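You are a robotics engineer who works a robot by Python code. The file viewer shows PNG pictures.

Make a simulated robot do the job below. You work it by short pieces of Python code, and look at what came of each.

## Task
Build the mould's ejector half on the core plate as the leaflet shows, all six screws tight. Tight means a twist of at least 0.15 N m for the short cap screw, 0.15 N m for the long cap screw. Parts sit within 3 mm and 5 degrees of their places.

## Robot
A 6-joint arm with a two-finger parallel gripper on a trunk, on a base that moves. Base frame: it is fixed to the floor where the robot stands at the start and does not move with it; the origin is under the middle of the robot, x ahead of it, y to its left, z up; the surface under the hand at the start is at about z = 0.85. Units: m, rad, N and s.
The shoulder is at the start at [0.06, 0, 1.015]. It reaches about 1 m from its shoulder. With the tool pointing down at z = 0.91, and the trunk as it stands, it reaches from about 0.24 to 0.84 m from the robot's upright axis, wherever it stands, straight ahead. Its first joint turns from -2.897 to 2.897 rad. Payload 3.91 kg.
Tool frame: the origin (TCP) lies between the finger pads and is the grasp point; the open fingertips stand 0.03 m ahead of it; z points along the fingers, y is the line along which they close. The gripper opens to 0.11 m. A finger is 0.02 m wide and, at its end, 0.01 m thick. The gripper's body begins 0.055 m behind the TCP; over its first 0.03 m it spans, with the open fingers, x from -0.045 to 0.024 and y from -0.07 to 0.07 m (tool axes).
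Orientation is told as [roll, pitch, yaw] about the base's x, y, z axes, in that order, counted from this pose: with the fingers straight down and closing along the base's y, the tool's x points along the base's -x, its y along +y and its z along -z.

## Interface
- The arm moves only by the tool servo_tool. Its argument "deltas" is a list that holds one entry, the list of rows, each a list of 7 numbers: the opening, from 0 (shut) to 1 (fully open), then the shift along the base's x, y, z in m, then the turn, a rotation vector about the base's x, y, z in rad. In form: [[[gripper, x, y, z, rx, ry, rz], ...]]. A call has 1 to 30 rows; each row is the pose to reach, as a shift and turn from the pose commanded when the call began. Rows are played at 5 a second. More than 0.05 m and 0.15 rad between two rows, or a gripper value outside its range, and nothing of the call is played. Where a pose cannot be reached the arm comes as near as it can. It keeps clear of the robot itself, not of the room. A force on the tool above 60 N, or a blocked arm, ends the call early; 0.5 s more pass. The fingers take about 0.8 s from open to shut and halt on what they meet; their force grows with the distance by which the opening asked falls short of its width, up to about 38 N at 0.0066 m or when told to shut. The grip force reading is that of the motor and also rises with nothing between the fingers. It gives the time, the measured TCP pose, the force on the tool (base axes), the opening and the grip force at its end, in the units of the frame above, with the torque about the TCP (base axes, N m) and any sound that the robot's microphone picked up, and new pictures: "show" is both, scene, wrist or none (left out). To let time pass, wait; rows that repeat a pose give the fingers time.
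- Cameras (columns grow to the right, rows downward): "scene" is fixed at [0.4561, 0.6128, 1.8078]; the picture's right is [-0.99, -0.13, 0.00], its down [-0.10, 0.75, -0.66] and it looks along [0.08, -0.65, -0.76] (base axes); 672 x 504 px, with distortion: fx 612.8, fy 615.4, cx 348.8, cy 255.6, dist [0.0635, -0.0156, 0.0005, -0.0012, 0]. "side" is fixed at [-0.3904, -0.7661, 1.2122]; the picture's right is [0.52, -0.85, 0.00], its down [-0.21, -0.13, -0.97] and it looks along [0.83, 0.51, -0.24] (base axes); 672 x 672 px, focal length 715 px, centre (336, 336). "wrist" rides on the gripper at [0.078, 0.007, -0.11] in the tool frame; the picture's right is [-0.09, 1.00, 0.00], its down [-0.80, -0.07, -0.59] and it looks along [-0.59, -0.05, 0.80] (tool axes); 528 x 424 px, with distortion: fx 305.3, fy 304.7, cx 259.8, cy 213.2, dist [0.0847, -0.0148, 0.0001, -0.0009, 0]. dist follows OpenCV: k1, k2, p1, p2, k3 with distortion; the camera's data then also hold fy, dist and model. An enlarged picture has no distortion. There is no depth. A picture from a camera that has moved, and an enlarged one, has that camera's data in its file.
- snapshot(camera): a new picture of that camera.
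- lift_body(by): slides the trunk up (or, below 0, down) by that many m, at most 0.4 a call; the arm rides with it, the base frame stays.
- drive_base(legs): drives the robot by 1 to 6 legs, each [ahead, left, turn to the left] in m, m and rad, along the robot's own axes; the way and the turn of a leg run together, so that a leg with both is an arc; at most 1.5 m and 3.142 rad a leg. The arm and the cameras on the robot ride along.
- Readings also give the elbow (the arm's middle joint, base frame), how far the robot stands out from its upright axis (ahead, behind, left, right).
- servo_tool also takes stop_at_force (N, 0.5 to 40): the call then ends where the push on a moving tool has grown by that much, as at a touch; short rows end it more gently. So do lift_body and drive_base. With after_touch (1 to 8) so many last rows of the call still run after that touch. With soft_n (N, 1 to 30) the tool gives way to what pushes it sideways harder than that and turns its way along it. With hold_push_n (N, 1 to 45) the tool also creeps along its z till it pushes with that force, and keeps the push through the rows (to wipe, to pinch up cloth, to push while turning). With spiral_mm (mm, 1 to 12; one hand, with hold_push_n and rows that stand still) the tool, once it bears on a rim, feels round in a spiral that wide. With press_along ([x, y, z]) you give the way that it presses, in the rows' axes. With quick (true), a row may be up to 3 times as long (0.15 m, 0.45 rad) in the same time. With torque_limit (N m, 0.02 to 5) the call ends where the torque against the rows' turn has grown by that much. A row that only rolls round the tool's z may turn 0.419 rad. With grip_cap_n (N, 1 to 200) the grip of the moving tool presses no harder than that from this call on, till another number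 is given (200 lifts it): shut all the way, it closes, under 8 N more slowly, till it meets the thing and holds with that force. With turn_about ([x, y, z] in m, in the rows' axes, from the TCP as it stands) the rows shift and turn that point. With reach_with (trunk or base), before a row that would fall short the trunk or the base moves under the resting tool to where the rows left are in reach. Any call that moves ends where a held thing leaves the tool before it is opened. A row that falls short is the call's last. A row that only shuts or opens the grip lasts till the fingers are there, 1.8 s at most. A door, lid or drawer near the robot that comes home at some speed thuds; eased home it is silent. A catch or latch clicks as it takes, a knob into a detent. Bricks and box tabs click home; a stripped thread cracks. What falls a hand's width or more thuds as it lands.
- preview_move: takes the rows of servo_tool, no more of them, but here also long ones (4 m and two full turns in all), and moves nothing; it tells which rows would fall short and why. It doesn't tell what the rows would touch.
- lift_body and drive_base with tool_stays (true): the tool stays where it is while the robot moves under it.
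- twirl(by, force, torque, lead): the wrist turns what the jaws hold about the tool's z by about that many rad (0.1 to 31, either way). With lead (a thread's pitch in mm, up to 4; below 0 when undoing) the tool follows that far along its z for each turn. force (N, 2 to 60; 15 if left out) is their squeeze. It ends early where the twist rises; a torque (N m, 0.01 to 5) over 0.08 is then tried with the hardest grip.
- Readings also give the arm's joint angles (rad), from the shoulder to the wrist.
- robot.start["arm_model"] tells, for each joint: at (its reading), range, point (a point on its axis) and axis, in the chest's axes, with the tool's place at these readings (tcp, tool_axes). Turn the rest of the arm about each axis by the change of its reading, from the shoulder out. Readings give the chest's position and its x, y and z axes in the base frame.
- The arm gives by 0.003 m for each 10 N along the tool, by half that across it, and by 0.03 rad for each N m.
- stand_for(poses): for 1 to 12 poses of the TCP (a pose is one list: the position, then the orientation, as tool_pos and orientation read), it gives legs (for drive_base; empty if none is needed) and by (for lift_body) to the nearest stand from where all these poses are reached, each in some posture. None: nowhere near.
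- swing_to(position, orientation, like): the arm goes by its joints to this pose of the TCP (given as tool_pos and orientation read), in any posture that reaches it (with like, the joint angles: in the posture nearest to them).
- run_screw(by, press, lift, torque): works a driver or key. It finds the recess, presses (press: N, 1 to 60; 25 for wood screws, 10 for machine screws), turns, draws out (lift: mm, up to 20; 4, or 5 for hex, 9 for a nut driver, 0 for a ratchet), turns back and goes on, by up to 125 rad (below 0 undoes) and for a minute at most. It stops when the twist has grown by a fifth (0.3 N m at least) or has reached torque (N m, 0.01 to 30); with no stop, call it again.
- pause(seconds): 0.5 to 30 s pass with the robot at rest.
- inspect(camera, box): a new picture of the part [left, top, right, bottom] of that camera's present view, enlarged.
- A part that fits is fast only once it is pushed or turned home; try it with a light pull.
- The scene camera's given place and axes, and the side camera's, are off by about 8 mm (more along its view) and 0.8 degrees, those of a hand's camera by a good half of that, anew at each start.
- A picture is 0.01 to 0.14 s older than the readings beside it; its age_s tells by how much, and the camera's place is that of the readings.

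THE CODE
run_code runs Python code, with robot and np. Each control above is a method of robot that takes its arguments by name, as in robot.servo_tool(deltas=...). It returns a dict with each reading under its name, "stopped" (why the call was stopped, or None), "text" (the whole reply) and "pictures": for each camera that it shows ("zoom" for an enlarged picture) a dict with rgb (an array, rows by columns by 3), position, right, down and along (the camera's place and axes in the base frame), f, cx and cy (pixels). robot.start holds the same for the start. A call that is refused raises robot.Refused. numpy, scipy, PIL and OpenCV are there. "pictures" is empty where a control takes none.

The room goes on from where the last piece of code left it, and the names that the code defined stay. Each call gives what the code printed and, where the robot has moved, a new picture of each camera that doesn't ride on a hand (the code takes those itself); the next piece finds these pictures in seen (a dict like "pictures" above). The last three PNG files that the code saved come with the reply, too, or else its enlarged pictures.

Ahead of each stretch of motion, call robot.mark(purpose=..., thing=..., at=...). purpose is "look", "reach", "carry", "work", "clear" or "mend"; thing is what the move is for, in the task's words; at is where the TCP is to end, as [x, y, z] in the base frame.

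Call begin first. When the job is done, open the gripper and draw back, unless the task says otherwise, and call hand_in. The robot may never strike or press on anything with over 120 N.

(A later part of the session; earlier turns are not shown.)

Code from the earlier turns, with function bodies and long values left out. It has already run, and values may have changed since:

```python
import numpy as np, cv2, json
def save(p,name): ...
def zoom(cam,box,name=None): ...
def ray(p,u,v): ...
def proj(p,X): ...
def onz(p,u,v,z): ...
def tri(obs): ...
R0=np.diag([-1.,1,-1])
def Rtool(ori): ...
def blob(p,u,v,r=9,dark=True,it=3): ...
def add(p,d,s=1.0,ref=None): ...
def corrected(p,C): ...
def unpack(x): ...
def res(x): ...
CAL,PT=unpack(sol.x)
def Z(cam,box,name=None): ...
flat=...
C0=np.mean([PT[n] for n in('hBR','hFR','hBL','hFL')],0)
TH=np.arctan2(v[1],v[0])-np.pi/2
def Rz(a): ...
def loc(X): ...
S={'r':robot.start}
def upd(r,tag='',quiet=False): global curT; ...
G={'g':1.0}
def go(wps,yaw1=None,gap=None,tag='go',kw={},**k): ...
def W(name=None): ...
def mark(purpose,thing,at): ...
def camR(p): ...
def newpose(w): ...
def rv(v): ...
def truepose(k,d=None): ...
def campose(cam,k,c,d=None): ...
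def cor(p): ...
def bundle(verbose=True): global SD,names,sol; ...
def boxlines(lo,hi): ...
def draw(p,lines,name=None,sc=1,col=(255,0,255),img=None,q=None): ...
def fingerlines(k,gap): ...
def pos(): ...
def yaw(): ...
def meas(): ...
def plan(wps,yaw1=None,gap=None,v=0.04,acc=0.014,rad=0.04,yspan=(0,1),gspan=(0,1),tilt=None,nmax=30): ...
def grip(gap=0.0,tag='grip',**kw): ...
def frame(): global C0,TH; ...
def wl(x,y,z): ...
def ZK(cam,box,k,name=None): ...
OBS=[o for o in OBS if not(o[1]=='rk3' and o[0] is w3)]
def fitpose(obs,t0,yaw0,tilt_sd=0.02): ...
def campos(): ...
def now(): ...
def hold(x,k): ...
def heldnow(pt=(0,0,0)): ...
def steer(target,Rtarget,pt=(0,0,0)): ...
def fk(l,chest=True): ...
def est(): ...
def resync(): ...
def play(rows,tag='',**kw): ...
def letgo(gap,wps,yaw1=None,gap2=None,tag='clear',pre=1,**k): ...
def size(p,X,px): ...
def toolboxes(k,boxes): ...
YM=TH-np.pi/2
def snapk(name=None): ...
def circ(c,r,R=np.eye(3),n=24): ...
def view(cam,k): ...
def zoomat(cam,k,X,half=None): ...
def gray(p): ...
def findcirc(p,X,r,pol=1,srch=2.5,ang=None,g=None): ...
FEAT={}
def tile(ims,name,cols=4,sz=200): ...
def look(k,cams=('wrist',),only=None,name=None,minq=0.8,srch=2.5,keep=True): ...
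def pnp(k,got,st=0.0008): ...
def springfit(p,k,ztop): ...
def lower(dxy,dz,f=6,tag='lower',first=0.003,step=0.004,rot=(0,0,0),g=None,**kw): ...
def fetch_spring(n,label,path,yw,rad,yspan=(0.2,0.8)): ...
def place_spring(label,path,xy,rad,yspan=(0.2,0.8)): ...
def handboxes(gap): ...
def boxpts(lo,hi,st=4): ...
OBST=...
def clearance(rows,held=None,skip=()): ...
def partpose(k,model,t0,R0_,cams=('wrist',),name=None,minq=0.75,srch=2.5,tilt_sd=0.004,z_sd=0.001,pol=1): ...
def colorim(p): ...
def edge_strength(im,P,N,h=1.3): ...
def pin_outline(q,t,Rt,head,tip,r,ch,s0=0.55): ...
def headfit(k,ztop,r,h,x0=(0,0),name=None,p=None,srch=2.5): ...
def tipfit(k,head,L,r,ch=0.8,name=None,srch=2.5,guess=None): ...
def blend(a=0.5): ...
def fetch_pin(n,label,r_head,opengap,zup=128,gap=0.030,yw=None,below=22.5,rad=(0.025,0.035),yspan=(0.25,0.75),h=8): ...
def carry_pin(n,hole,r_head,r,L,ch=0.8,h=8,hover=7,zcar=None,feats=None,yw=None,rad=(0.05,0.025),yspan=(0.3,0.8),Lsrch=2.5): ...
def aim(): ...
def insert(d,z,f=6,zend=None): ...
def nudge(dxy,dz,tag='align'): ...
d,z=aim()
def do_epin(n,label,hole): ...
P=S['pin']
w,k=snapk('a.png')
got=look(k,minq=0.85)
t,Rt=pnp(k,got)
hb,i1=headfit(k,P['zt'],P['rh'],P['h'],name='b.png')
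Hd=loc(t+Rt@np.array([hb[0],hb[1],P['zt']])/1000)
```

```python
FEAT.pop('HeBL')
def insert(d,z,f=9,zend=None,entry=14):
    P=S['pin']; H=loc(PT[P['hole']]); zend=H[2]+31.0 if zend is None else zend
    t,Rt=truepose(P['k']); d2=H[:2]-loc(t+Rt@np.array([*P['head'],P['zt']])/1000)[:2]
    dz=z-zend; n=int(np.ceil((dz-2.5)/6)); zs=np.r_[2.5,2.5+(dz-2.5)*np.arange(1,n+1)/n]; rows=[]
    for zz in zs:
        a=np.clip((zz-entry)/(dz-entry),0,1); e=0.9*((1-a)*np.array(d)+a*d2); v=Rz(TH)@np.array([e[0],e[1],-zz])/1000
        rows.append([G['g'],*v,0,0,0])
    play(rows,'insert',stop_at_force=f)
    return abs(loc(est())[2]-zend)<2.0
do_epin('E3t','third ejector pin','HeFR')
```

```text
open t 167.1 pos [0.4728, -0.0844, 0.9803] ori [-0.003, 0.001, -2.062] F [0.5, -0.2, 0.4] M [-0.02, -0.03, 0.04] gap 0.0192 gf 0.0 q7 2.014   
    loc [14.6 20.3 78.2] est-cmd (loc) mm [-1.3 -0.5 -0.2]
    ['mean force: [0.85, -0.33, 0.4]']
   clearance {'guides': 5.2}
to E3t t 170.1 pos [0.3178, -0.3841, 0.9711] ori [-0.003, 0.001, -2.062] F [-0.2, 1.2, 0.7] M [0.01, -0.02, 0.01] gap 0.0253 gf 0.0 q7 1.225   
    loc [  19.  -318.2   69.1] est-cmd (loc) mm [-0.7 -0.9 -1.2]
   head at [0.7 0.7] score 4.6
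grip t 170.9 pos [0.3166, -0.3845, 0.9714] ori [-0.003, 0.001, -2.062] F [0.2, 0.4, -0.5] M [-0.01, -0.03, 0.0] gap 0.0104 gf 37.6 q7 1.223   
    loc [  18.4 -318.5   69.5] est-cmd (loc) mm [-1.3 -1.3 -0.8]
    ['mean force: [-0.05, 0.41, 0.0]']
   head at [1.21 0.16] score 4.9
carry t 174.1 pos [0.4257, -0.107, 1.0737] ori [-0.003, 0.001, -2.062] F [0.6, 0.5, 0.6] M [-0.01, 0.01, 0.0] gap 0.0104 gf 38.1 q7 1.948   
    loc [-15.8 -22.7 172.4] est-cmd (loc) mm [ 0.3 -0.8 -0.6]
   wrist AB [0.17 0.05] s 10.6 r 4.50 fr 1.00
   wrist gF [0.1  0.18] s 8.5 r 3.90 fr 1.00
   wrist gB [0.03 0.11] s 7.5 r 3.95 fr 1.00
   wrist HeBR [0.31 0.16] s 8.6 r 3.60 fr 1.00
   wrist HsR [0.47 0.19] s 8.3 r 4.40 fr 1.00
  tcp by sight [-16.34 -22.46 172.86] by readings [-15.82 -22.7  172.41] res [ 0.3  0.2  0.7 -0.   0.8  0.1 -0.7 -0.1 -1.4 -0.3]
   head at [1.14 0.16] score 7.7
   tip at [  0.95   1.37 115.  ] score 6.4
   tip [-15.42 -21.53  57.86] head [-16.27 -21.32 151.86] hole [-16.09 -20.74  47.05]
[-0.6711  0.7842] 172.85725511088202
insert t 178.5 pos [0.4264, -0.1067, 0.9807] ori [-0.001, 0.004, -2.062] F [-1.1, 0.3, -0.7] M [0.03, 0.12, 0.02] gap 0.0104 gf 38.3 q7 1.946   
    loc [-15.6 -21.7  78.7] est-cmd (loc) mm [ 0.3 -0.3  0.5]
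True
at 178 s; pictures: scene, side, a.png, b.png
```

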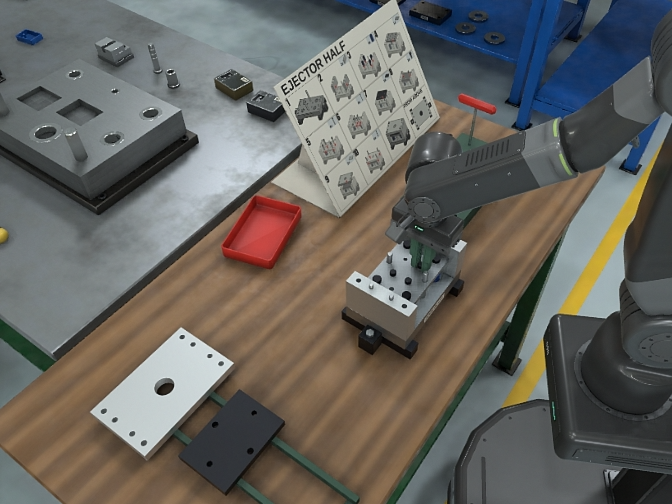

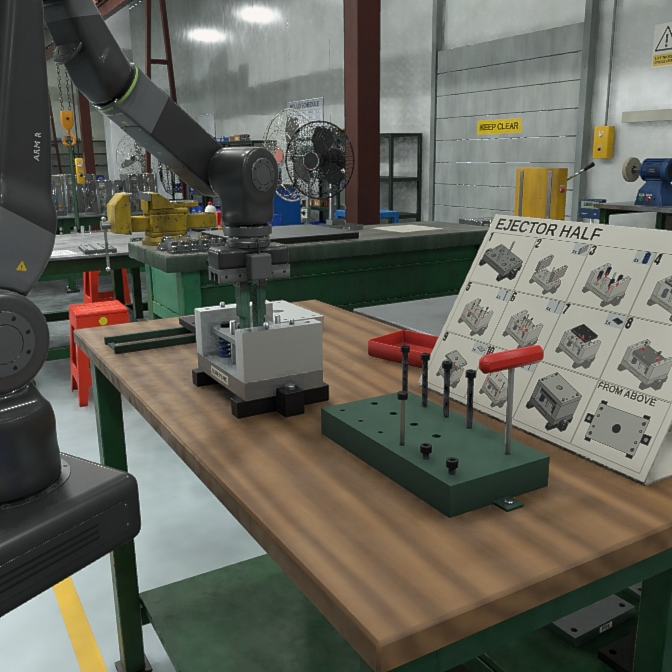

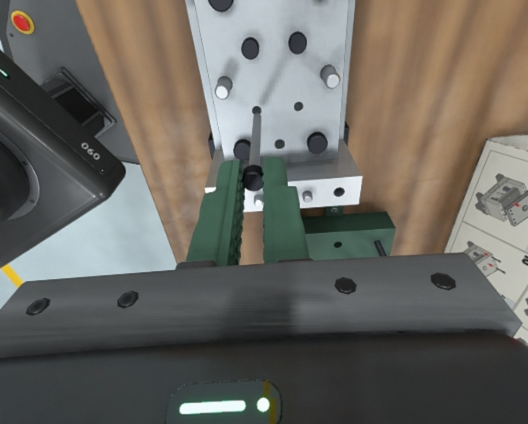

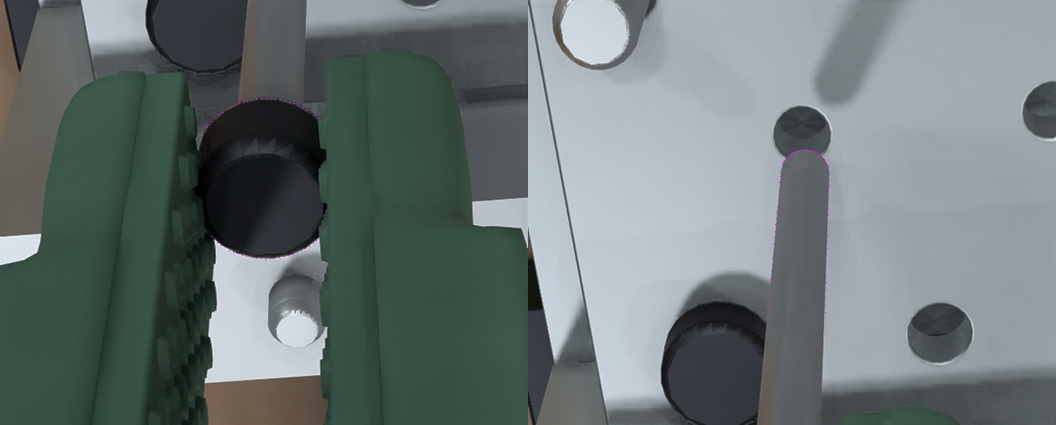

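```python
do_epin('E4t','fourth ejector pin','HeBR')
```

```text
open t 179.4 pos [0.4267, -0.1063, 0.981] ori [-0.001, 0.004, -2.062] F [-0.1, 0.8, -0.5] M [0.02, 0.04, 0.03] gap 0.0193 gf 0.1 q7 1.948   
    loc [-15.2 -21.3  79.1] est-cmd (loc) mm [0.7 0.1 0.8]
    ['mean force: [-0.55, 0.18, -0.31]']
   clearance {'guides': 6.4}
to E4t t 182.6 pos [0.2975, -0.4231, 0.973] ori [-0.006, 0.002, -2.06] F [-0.6, -0.8, 0.5] M [-0.01, 0.0, 0.01] gap 0.0257 gf 0.0 q7 1.136   
    loc [  20.4 -361.5   71.3] est-cmd (loc) mm [0.6 0.8 0.9]
   head at [-0.7   0.07] score 5.1
grip t 183.4 pos [0.2979, -0.4231, 0.9734] ori [-0.006, 0.004, -2.06] F [0.4, -0.6, 0.5] M [0.0, -0.01, 0.0] gap 0.0104 gf 37.9 q7 1.136   
    loc [  20.5 -361.3   71.4] est-cmd (loc) mm [0.7 1.  1.1]
    ['mean force: [-0.36, -0.23, 0.09]']
   head at [-0.68  0.3 ] score 4.8
carry t 186.8 pos [0.4543, -0.118, 1.0773] ori [0.001, 0.003, -2.062] F [0.8, -0.5, -0.4] M [0.04, 0.01, 0.01] gap 0.0104 gf 38.1 q7 1.925   
    loc [ 14.7 -19.2 175.3] est-cmd (loc) mm [-1.2  0.8  0.4]
   wrist AF [ 0.95 -0.03] s 11.9 r 4.50 fr 1.00
   wrist gF [ 0.91 -0.09] s 9.4 r 3.90 fr 1.00
   wrist gB [ 0.83 -0.14] s 7.4 r 3.95 fr 1.00
   wrist HsR [ 1.26 -0.01] s 8.8 r 4.45 fr 1.00
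  tcp by sight [ 13.7  -19.59 175.57] by readings [ 14.65 -19.21 175.33] res [ 0.2 -0.   0.1  0.2  0.6  0.2 -1.6 -0.3]
   head at [-0.61  0.23] score 7.8
   tip at [ -0.94   0.39 116.92] score 6.8
   tip [ 14.15 -20.24  58.66] head [ 13.94 -20.14 152.66] hole [ 15.86 -20.73  47.03]
[ 1.7126 -0.4849] 175.57268583699147
insert t 191.2 pos [0.4557, -0.1194, 0.9804] ori [-0.004, 0.004, -2.059] F [-0.9, 2.7, 0.5] M [0.09, 0.07, -0.03] gap 0.0104 gf 38.3 q7 1.916   
    loc [ 16.9 -20.   78.1] est-cmd (loc) mm [-0.7  0.5  0.7]
True
at 191 s; pictures: scene, side, a.png, b.png
```

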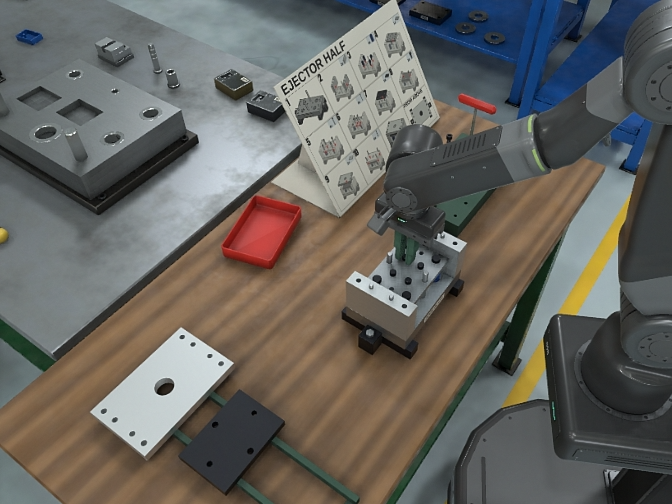

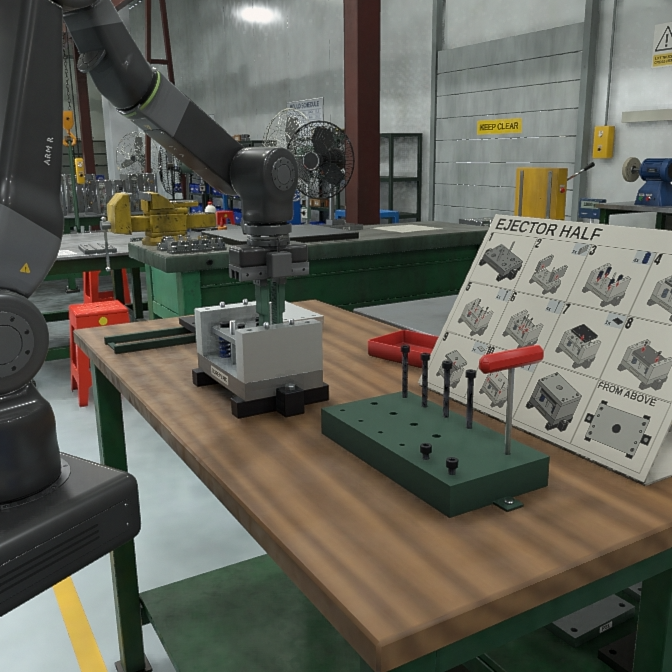

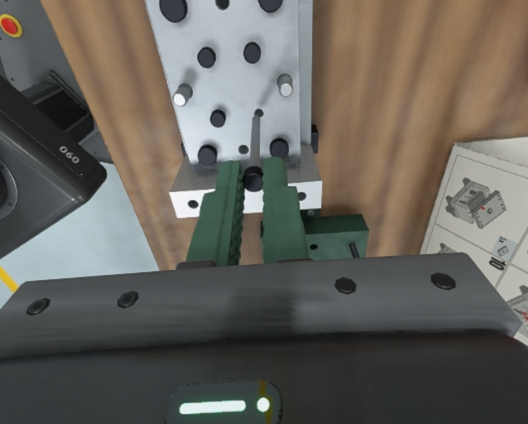

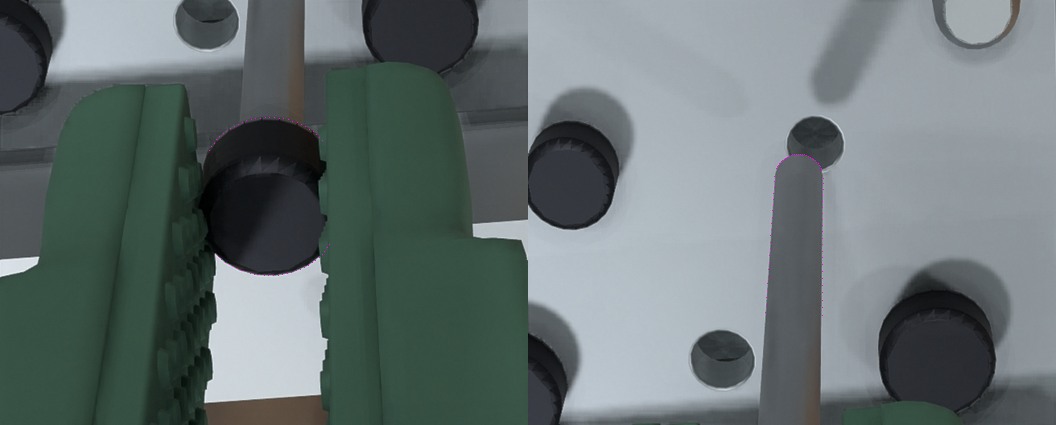

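```python
bundle(False); frame()
Kc=np.mean([PT[n] for n in('kR','kL','kB','kF')],0); h=loc(Kc); v=PT['kL']-PT['kR']; print(h,np.arctan2(v[1],v[0])-np.pi/2-TH,[np.round(loc(PT[n])-h,1) for n in('kR','kL','kB','kF')])
c=loc(pos()); mark('clear','fourth ejector pin',wl(c[0],c[1],125))
grip(0.019,'open'); blend(0.5); c=loc(pos())
mark('reach','black plate',wl(h[0],h[1],-4))
rows=plan([wl(c[0],c[1],140),wl(h[0],h[1],120),wl(h[0],h[1],-3.5)],YM,0.11,rad=[0.025,0.08],gspan=(0.2,0.7),acc=0.012); print(clearance(rows)); play(rows,'toK')
w,k=snapk('a.png')
MK={'R':(0,-50.1,4.5),'L':(0,50.1,4.5),'B':(36.9,0,5.4),'F':(-36.9,0,5.4)}
tK,RK=partpose(k,MK,Kc,Rz(TH),minq=0.6)
Z('scene',[340,210,470,330],'b.png'); _=Z('side',[190,275,330,385],'c.png')
```

```text
[ 70.2342 389.9473 -22.0534] -0.0010508617734656944 [array([ -0., -50.,  -0.]), array([ 0.1, 50.1, -0. ]), array([37. , -0.1, -0. ]), array([-37. ,   0.1,   0. ])]
open t 192.0 pos [0.4557, -0.1216, 0.9801] ori [-0.004, 0.004, -2.059] F [-0.4, -0.4, -0.3] M [0.0, 0.0, 0.03] gap 0.0194 gf 0.1 q7 1.913   
    loc [ 18.2 -21.4  77.6] est-cmd (loc) mm [ 0.6 -0.9  0.2]
    ['mean force: [-0.12, 1.67, 1.15]']
{'dowels': (np.float64(24.2), 5), 'guides': (np.float64(6.0), 1), 'HpFR': (np.float64(23.5), 0), 'HpBR': (np.float64(10.7), 0)}
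toK t 196.6 pos [0.6955, 0.2151, 0.8972] ori [-0.002, -0.002, -2.062] F [0.2, 0.5, -0.2] M [-0.04, 0.04, -0.01] gap 0.1098 gf 0.0 q7 2.485   
    loc [ 69.6 389.3  -4.3] est-cmd (loc) mm [-0.6 -0.6 -0.8]
   ['wrist:R', 'wrist:L', 'wrist:B', 'wrist:F'] [ 0.1  0.4 -0.  -0.7 -0.8  0.3  0.6  0.1]
   part at [ 69.72 389.58 -22.19] rot [ 0.003   0.0008 -0.0031]
at 197 s; pictures: scene, side, a.png, b.png, c.png
```

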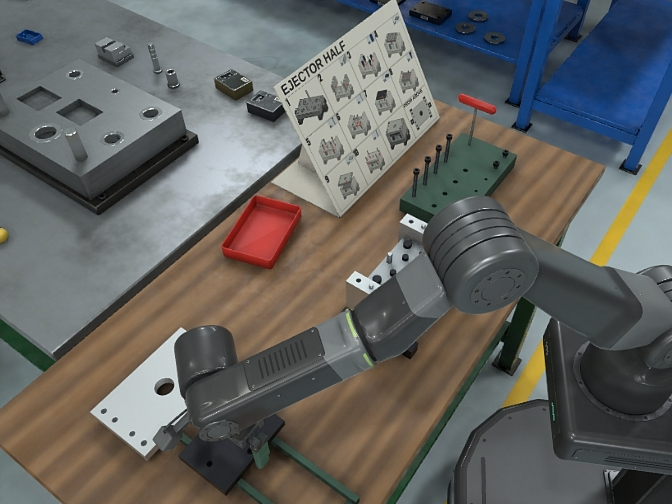

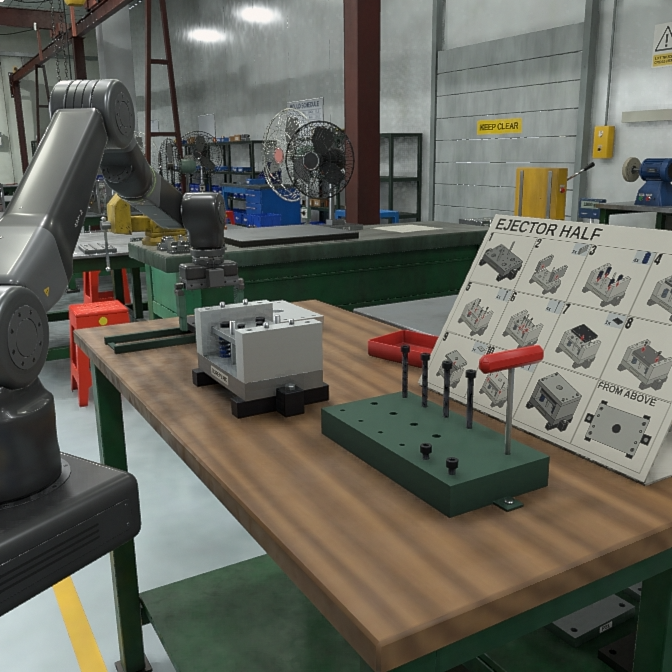

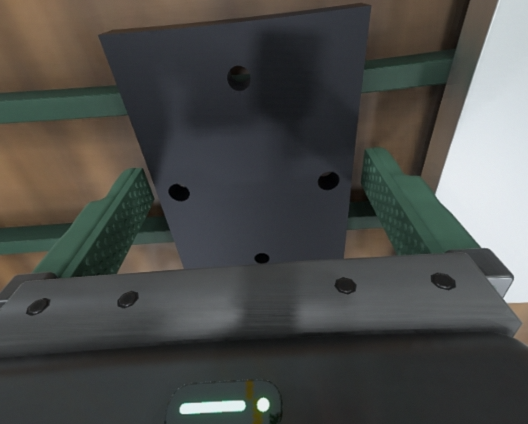

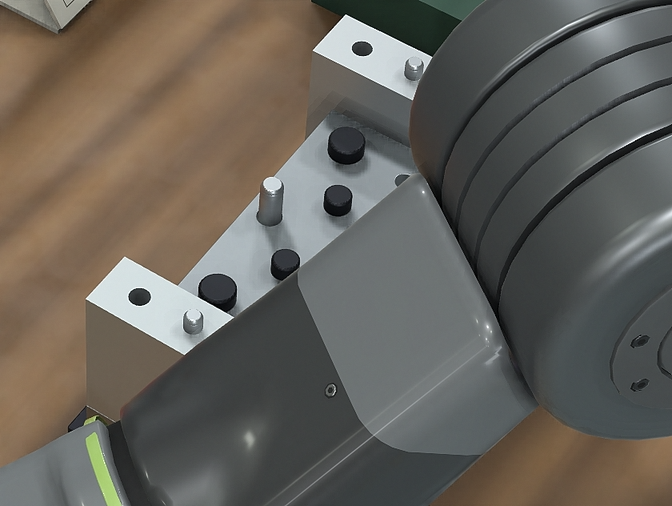

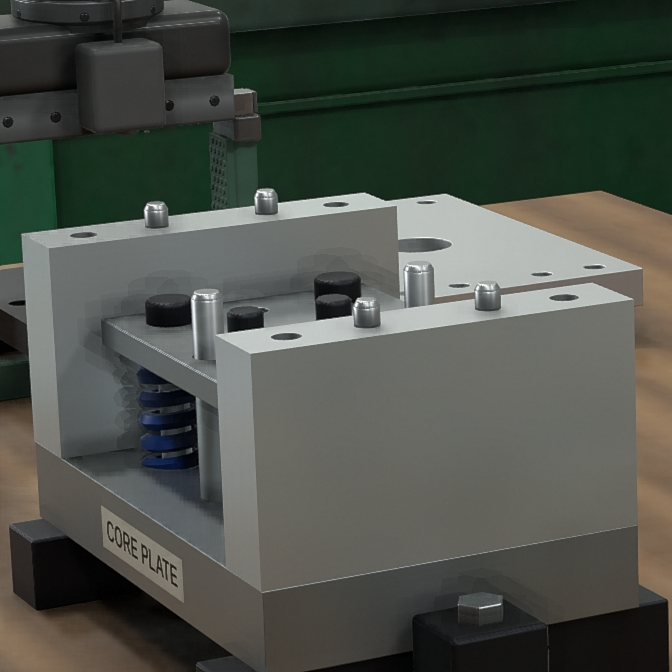

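```python
grip(); blend(0.6)
w,kg=snapk(); tK,RK=partpose(kg,MK,Kc,Rz(TH),minq=0.6,tilt_sd=0.002)
t,Rt=truepose(kg); HELD=(Rt.T@(tK-t),Rt.T@RK); print(HELD[0]*1000)
mark('carry','black plate',wl(0,0,79)); c=loc(pos())
off=Rz(TH).T@(Rz(YM)@R0@HELD[0])*1000; print(off)
go([wl(c[0],c[1],135),wl(-off[0],-off[1],133),wl(-off[0],-off[1],77+14-off[2])],YM,rad=[0.1,0.018],acc=0.011,tag='carry')
w,k=snapk('a.png'); t,Rt=truepose(k)
tK,RK=partpose(k,MK,t+Rt@HELD[0],Rt@HELD[1],cams=('scene','side'),name='c.png',minq=0.6)
tK2,RK2=partpose(k,MK,t+Rt@HELD[0],Rt@HELD[1],cams=('wrist',),minq=0.6)
zc=ZK('scene',[345,215,467,325],k); 
def plateboxes(t,R,sx,sy,h): return [(t+R@a/1000,t+R@b/1000) for a,b in boxlines([-sx,-sy,-h],[sx,sy,0])]
_=draw(zc,plateboxes(tK,RK,48,68,14),'b.png',1.5)
```

```text
grip t 197.8 pos [0.6954, 0.2155, 0.8973] ori [-0.002, -0.002, -2.062] F [3.2, -0.8, 5.0] M [0.13, 0.8, -0.03] gap 0.0962 gf 38.1 q7 2.485   
    loc [ 69.4 389.4  -4.4] est-cmd (loc) mm [-0.9 -0.5 -0.9]
    ['mean force: [0.62, 0.61, 0.24]']
   ['wrist:R', 'wrist:L', 'wrist:B', 'wrist:F'] [ 0.1  0.8 -0.1 -0.8 -0.9  0.3  1.  -0.2]
   part at [ 69.66 389.38 -22.36] rot [ 0.0012  0.0004 -0.003 ]
[-0.2699  0.042  18.2629]
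[  0.0423  -0.2699 -18.2629]
carry t 202.2 pos [0.4495, -0.0946, 1.0117] ori [-0.002, 0.0, -2.062] F [-0.2, -0.9, -13.0] M [0.02, 0.01, 0.01] gap 0.0962 gf 37.4 q7 1.988   
    loc [ -0.8  -0.2 110.3] est-cmd (loc) mm [-0.8 -0.4  1. ]
   ['scene:L', 'scene:B', 'scene:F', 'side:R', 'side:L', 'side:B', 'side:F'] [-0.   0.3  0.8  0.  -0.5 -0.  -0.   0.1 -0.  -0.1 -0.4 -0.3  0.7  0.2]
   part at [-0.46  0.43 92.46] rot [ 0.0006 -0.0002  0.0004]
   ['wrist:R', 'wrist:L', 'wrist:B', 'wrist:F'] [ 0.1  0.5  0.2 -0.4 -0.8 -0.2  0.4  0.1]
   part at [-0.82 -0.23 92.1 ] rot [ 0.0042 -0.0031  0.0003]
at 202 s; pictures: scene, side, a.png, c.png, b.png
```

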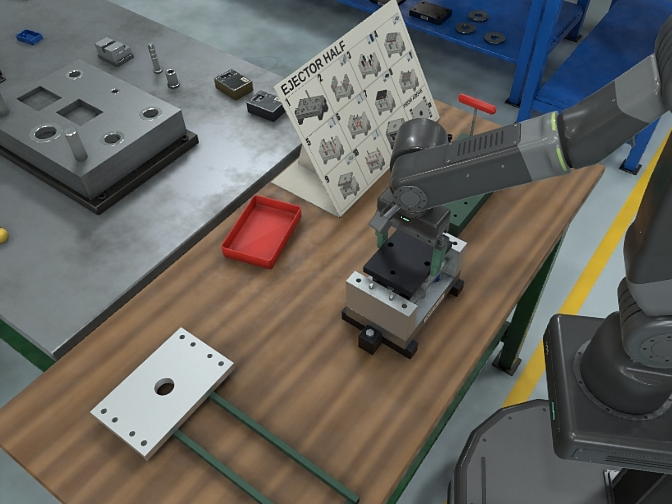

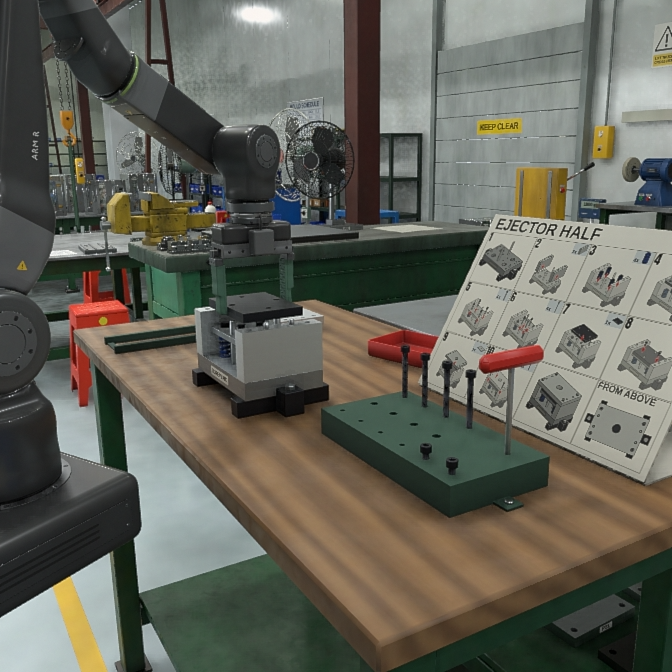

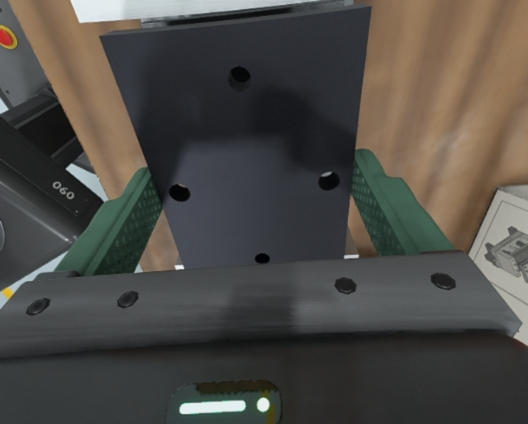

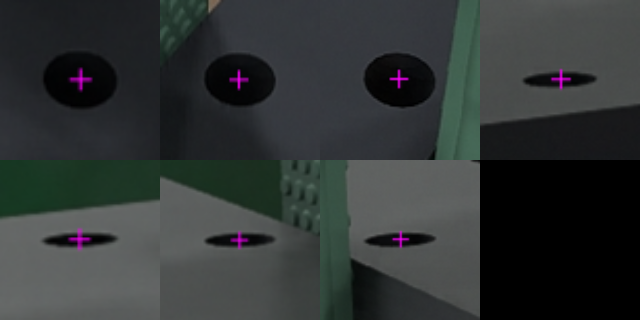

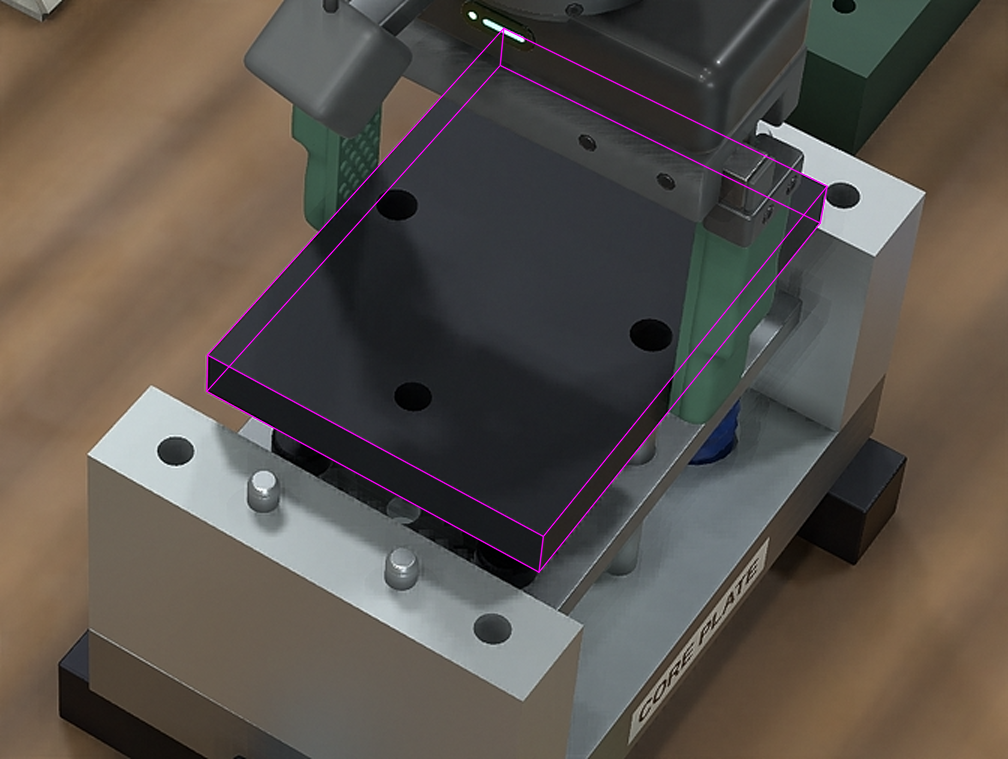

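```python
r=lower((0.6,-0.6),34.5,f=15,step=0.005)
Z('side',[190,275,330,385],'a.png')
```

```text
lower t 204.1 pos [0.4509, -0.0959, 0.9814] ori [-0.002, 0.0, -2.06] F [-2.1, -1.9, -1.4] M [-0.04, -0.42, -0.08] gap 0.0962 gf 37.9 q7 1.984   
    loc [ 0.2 -0.8 79.4] est-cmd (loc) mm [-0.4 -0.4  4.7]
at 204 s; pictures: scene, side, a.png
```

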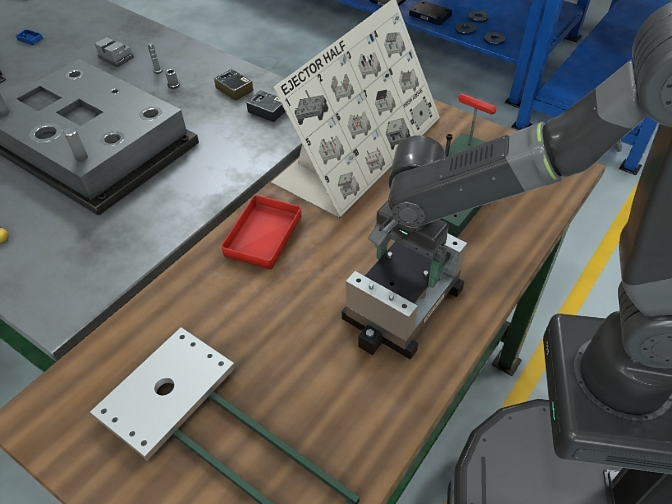

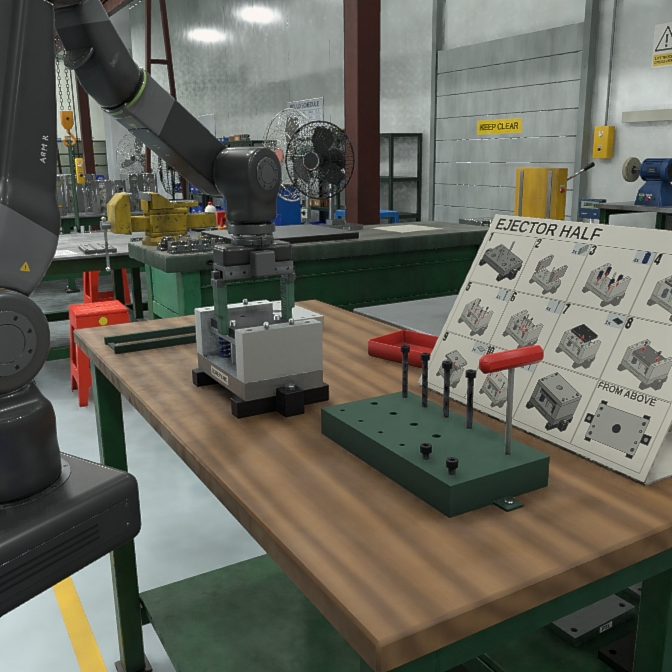

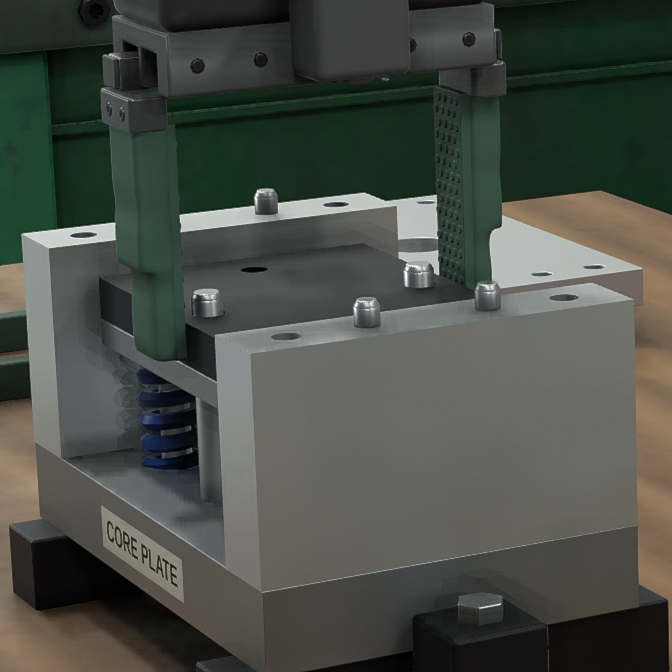

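```python
for n in list(FEAT):
    if n[0]=='H': FEAT.pop(n)
for n in('HpFL','HpBL','HpFR','HpBR'): OBST.pop(n,None)
OBST['black']=boxpts([-48,-68,57],[48,68,61])
PT['KL']=wl(0,50.1,61); PT['KR']=wl(0,-50.1,61); FEAT['KL']=(4.5,1); FEAT['KR']=(4.5,1); flat.append(['KL','KR'])
S['last']='black plate'
c=loc(pos()); mark('clear','black plate',wl(c[0],c[1],125)); grip(0.11,'open')
s=loc(PT['S1']); c=loc(pos()); mark('reach','first short cap screw',wl(s[0],s[1],s[2]+22)); S['last']='first short cap screw'
rows=plan([wl(c[0],c[1],135),wl(s[0],s[1],125),wl(s[0],s[1],s[2]+22.5)],YM+0.17,0.028,rad=[0.025,0.04],gspan=(0.2,0.6),yspan=(0.2,0.7),acc=0.012)
cl=clearance(rows,skip=('S1','black')); print(cl); assert min(v[0] for v in cl.values())>5
play(rows,'toS1'); OBST.pop('S1')
w,k=snapk('a.png'); zt=loc(est())[2]-s[2]
hb,img=headfit(k,zt,6.5,8,srch=3.5,name='b.png')
got=look(k,('scene','side'),only=['KL','KR'],name='c.png',minq=0.6)
```

```text
open t 205.8 pos [0.4506, -0.096, 0.9818] ori [-0.002, -0.002, -2.062] F [-0.8, 0.2, -0.4] M [0.02, 0.02, -0.02] gap 0.1102 gf 0.1 q7 1.986   
    loc [ 0.2 -0.8 79.5] est-cmd (loc) mm [-0.4 -0.5  4.7]
    ['mean force: [-0.21, 0.26, -2.59]']
{'handle': (np.float64(11.7), 15), 'guides': (np.float64(12.4), 0)}
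toS1 t 210.1 pos [0.2746, -0.4621, 0.9237] ori [0.005, 0.0, -1.895] F [0.3, 0.5, 0.0] M [-0.02, -0.02, -0.01] gap 0.0282 gf 0.1 q7 0.885   
    loc [  17.6 -407.    21.8] est-cmd (loc) mm [-2.2  0.5 -0.2]
   head at [-0.    1.33] score 3.2
   scene KL [ 0.1  -0.44] s 6.4 r 4.50 fr 1.00
   scene KR [-0.13 -0.37] s 6.2 r 4.50 fr 1.00
   side KL [ 0.22 -0.1 ] s 7.3 r 4.25 fr 1.00
   side KR [-2.77 -1.21] s 3.6 r 4.25 fr 0.73
at 210 s; pictures: scene, side, a.png, b.png, c.png
```

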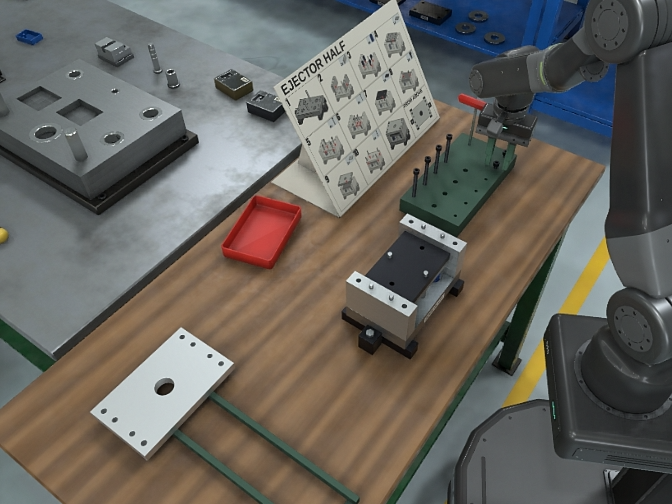

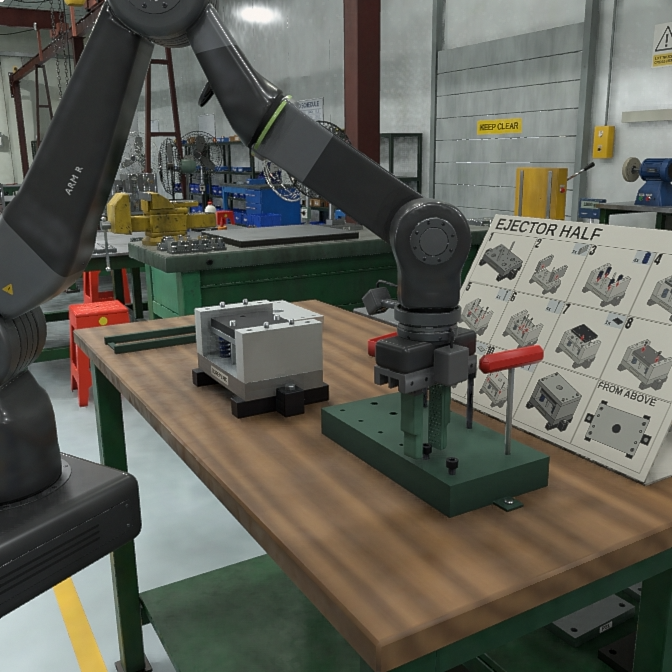

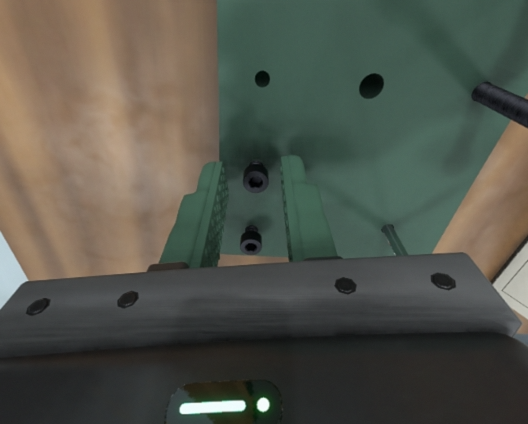

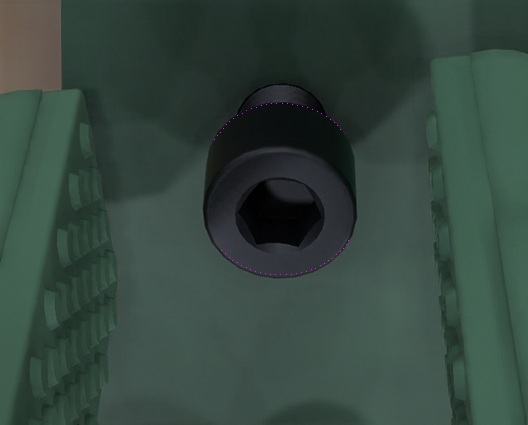

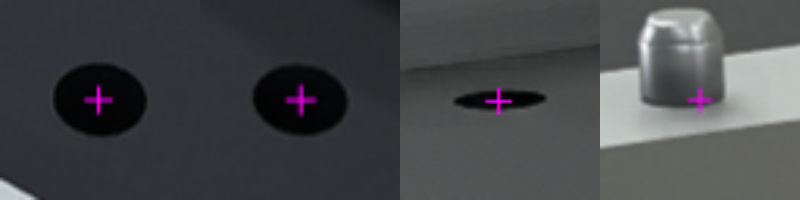

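```python
OBS.pop()
for p_,n,u,v,s_ in got[:3]:
    if p_['cam']=='scene': PT[n]=onz(cor(p_),u,v,C0[2]+0.0612); print(n,loc(PT[n]))
KLp,KRp=PT['KL'].copy(),PT['KR'].copy()
PT['S1t']=PT['S1']-[0,0,0.0005]
d,z=carry_pin('S1t','KL',6.5,4.0,30,ch=0.8,hover=13,zcar=163,rad=(0.04,0.02)); print(d,z)
P=S['pin']; k=P['k']; t,Rt=truepose(k); zs=ZK('side',[195,255,307,367],k)
_=draw(zs,circ(t+Rt@P['tip']/1000,4)+circ(t+Rt@np.array([*P['head'],P['zt']])/1000,6.5),'c.png',1.5)
```

```text
KL [ 0.1416 49.7152 61.2   ]
KR [  0.2896 -50.2899  61.2   ]
grip t 210.9 pos [0.275, -0.462, 0.9242] ori [0.004, 0.003, -1.886] F [-0.3, 1.4, 0.2] M [0.02, 0.01, 0.0] gap 0.0119 gf 37.9 q7 0.876   
    loc [  17.8 -406.9   22.5] est-cmd (loc) mm [-2.   0.6  0.5]
    ['mean force: [0.38, -0.39, 0.42]']
   head at [-0.75  0.02] score 3.1
carry t 215.5 pos [0.4737, -0.051, 1.0283] ori [-0.001, 0.002, -2.059] F [-0.6, 0.1, 0.8] M [0.01, -0.02, 0.05] gap 0.0119 gf 37.7 q7 2.093   
    loc [  0.5  50.6 126.7] est-cmd (loc) mm [ 0.4  0.1 -0.5]
   wrist BF [ 0.12 -0.11] s 10.7 r 4.50 fr 1.00
   wrist BB [-0.1  -0.06] s 9.7 r 4.55 fr 1.00
   wrist gB [0.03 0.03] s 7.8 r 3.95 fr 0.98
  tcp by sight [  0.33  50.26 126.75] by readings [  0.53  50.59 126.7 ] res [-0.4  0.3  0.6  0.1 -0.2 -0.5]
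   head at [-0.4   0.02] score 3.6
   tip at [-2.13  0.04 52.98] score 4.5
   tip [ 0.32 48.16 73.77] head [  0.33  49.88 103.77] hole [ 0.14 49.72 61.2 ]
[-0.1824  1.5528] 126.75092943098834
at 216 s; pictures: scene, side, a.png, b.png, c.png
```

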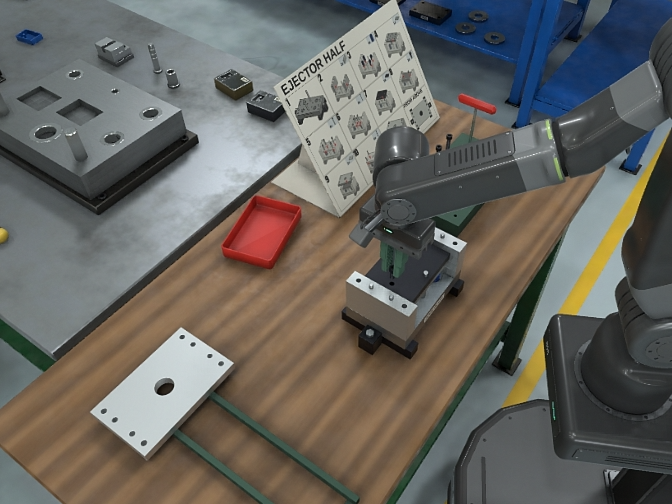

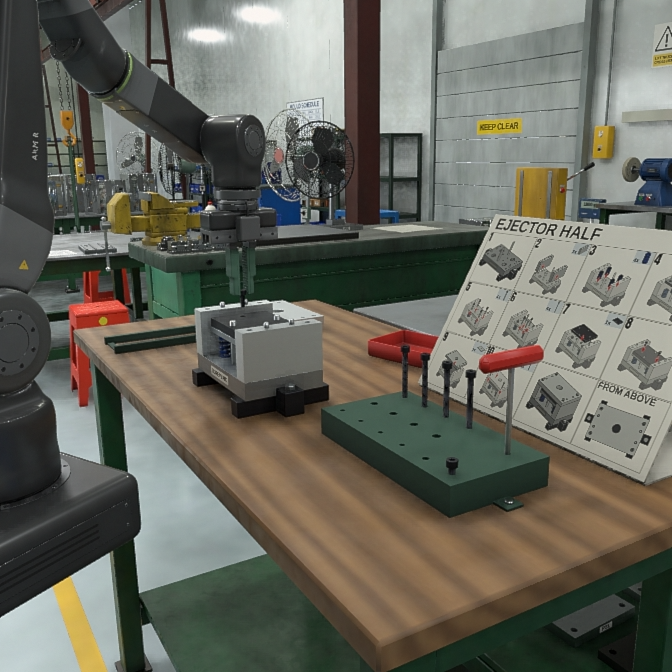

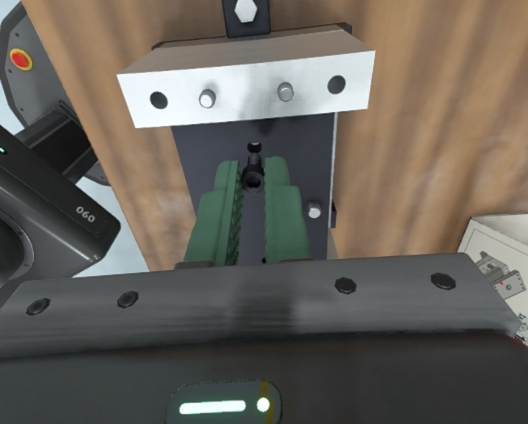

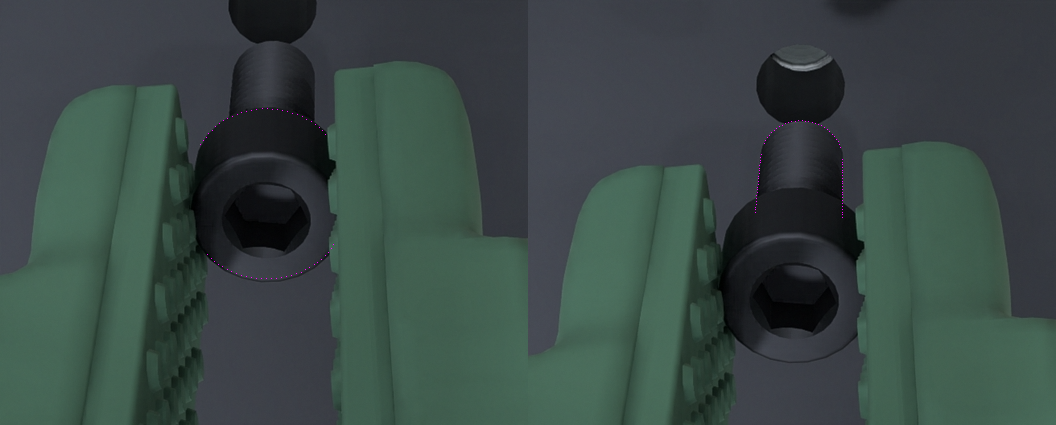

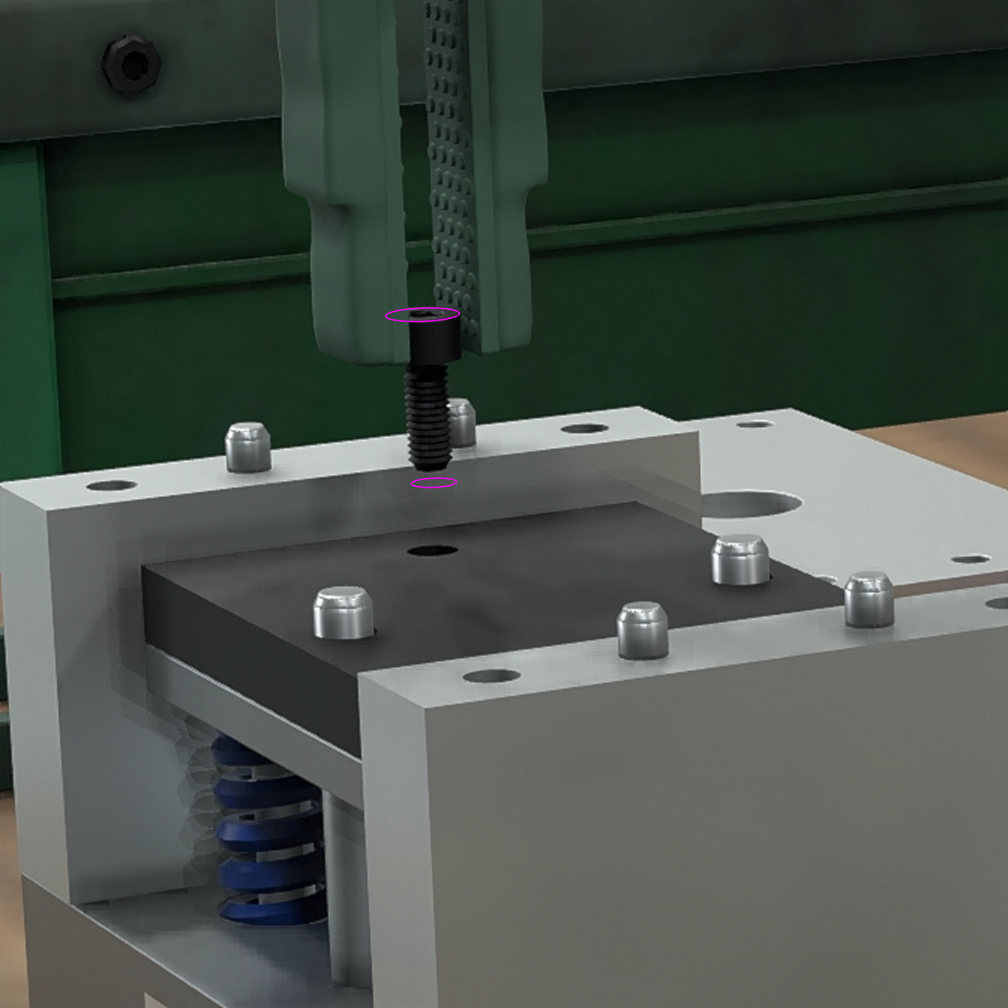

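```python
r=lower((-0.15,0.0),32,f=5,step=0.005)
w,k=snapk('a.png'); got=look(k,minq=0.85,only=['BF','BB','gF','gB']); t,Rt=pnp(k,got)
hb,_=headfit(k,P['zt'],6.5,8,name='b.png'); print(loc(t+Rt@np.array([hb[0],hb[1],P['zt']])/1000))
zs=ZK('side',[195,255,307,367],k,'c.png')
```

```text
lower t 217.7 pos [0.475, -0.0501, 0.998] ori [-0.002, 0.002, -2.059] F [0.7, 0.3, 1.5] M [0.0, 0.01, -0.01] gap 0.0119 gf 38.2 q7 2.093 STOP stopped in row 7: the force on the tool changed by as much as was asked; the commanded pose now lies on the row's line, as far along as the tool got 
    loc [ 0.9 51.3 96.5] est-cmd (loc) mm [0.9 0.9 1.3]
   wrist BF [ 0.36 -0.64] s 10.8 r 4.55 fr 1.00
   wrist BB [ 0.39 -0.49] s 9.4 r 4.55 fr 1.00
   wrist gB [ 0.38 -0.24] s 7.6 r 3.95 fr 0.98
  tcp by sight [ 0.08 50.37 96.7 ] by readings [ 0.88 51.32 96.46] res [-0.4  0.7  0.4  0.1 -0.  -0.8]
   head at [-0.4  -0.12] score 2.9
[-0.0766 50.0096 73.7146]
at 218 s; pictures: scene, side, a.png, b.png, c.png
```

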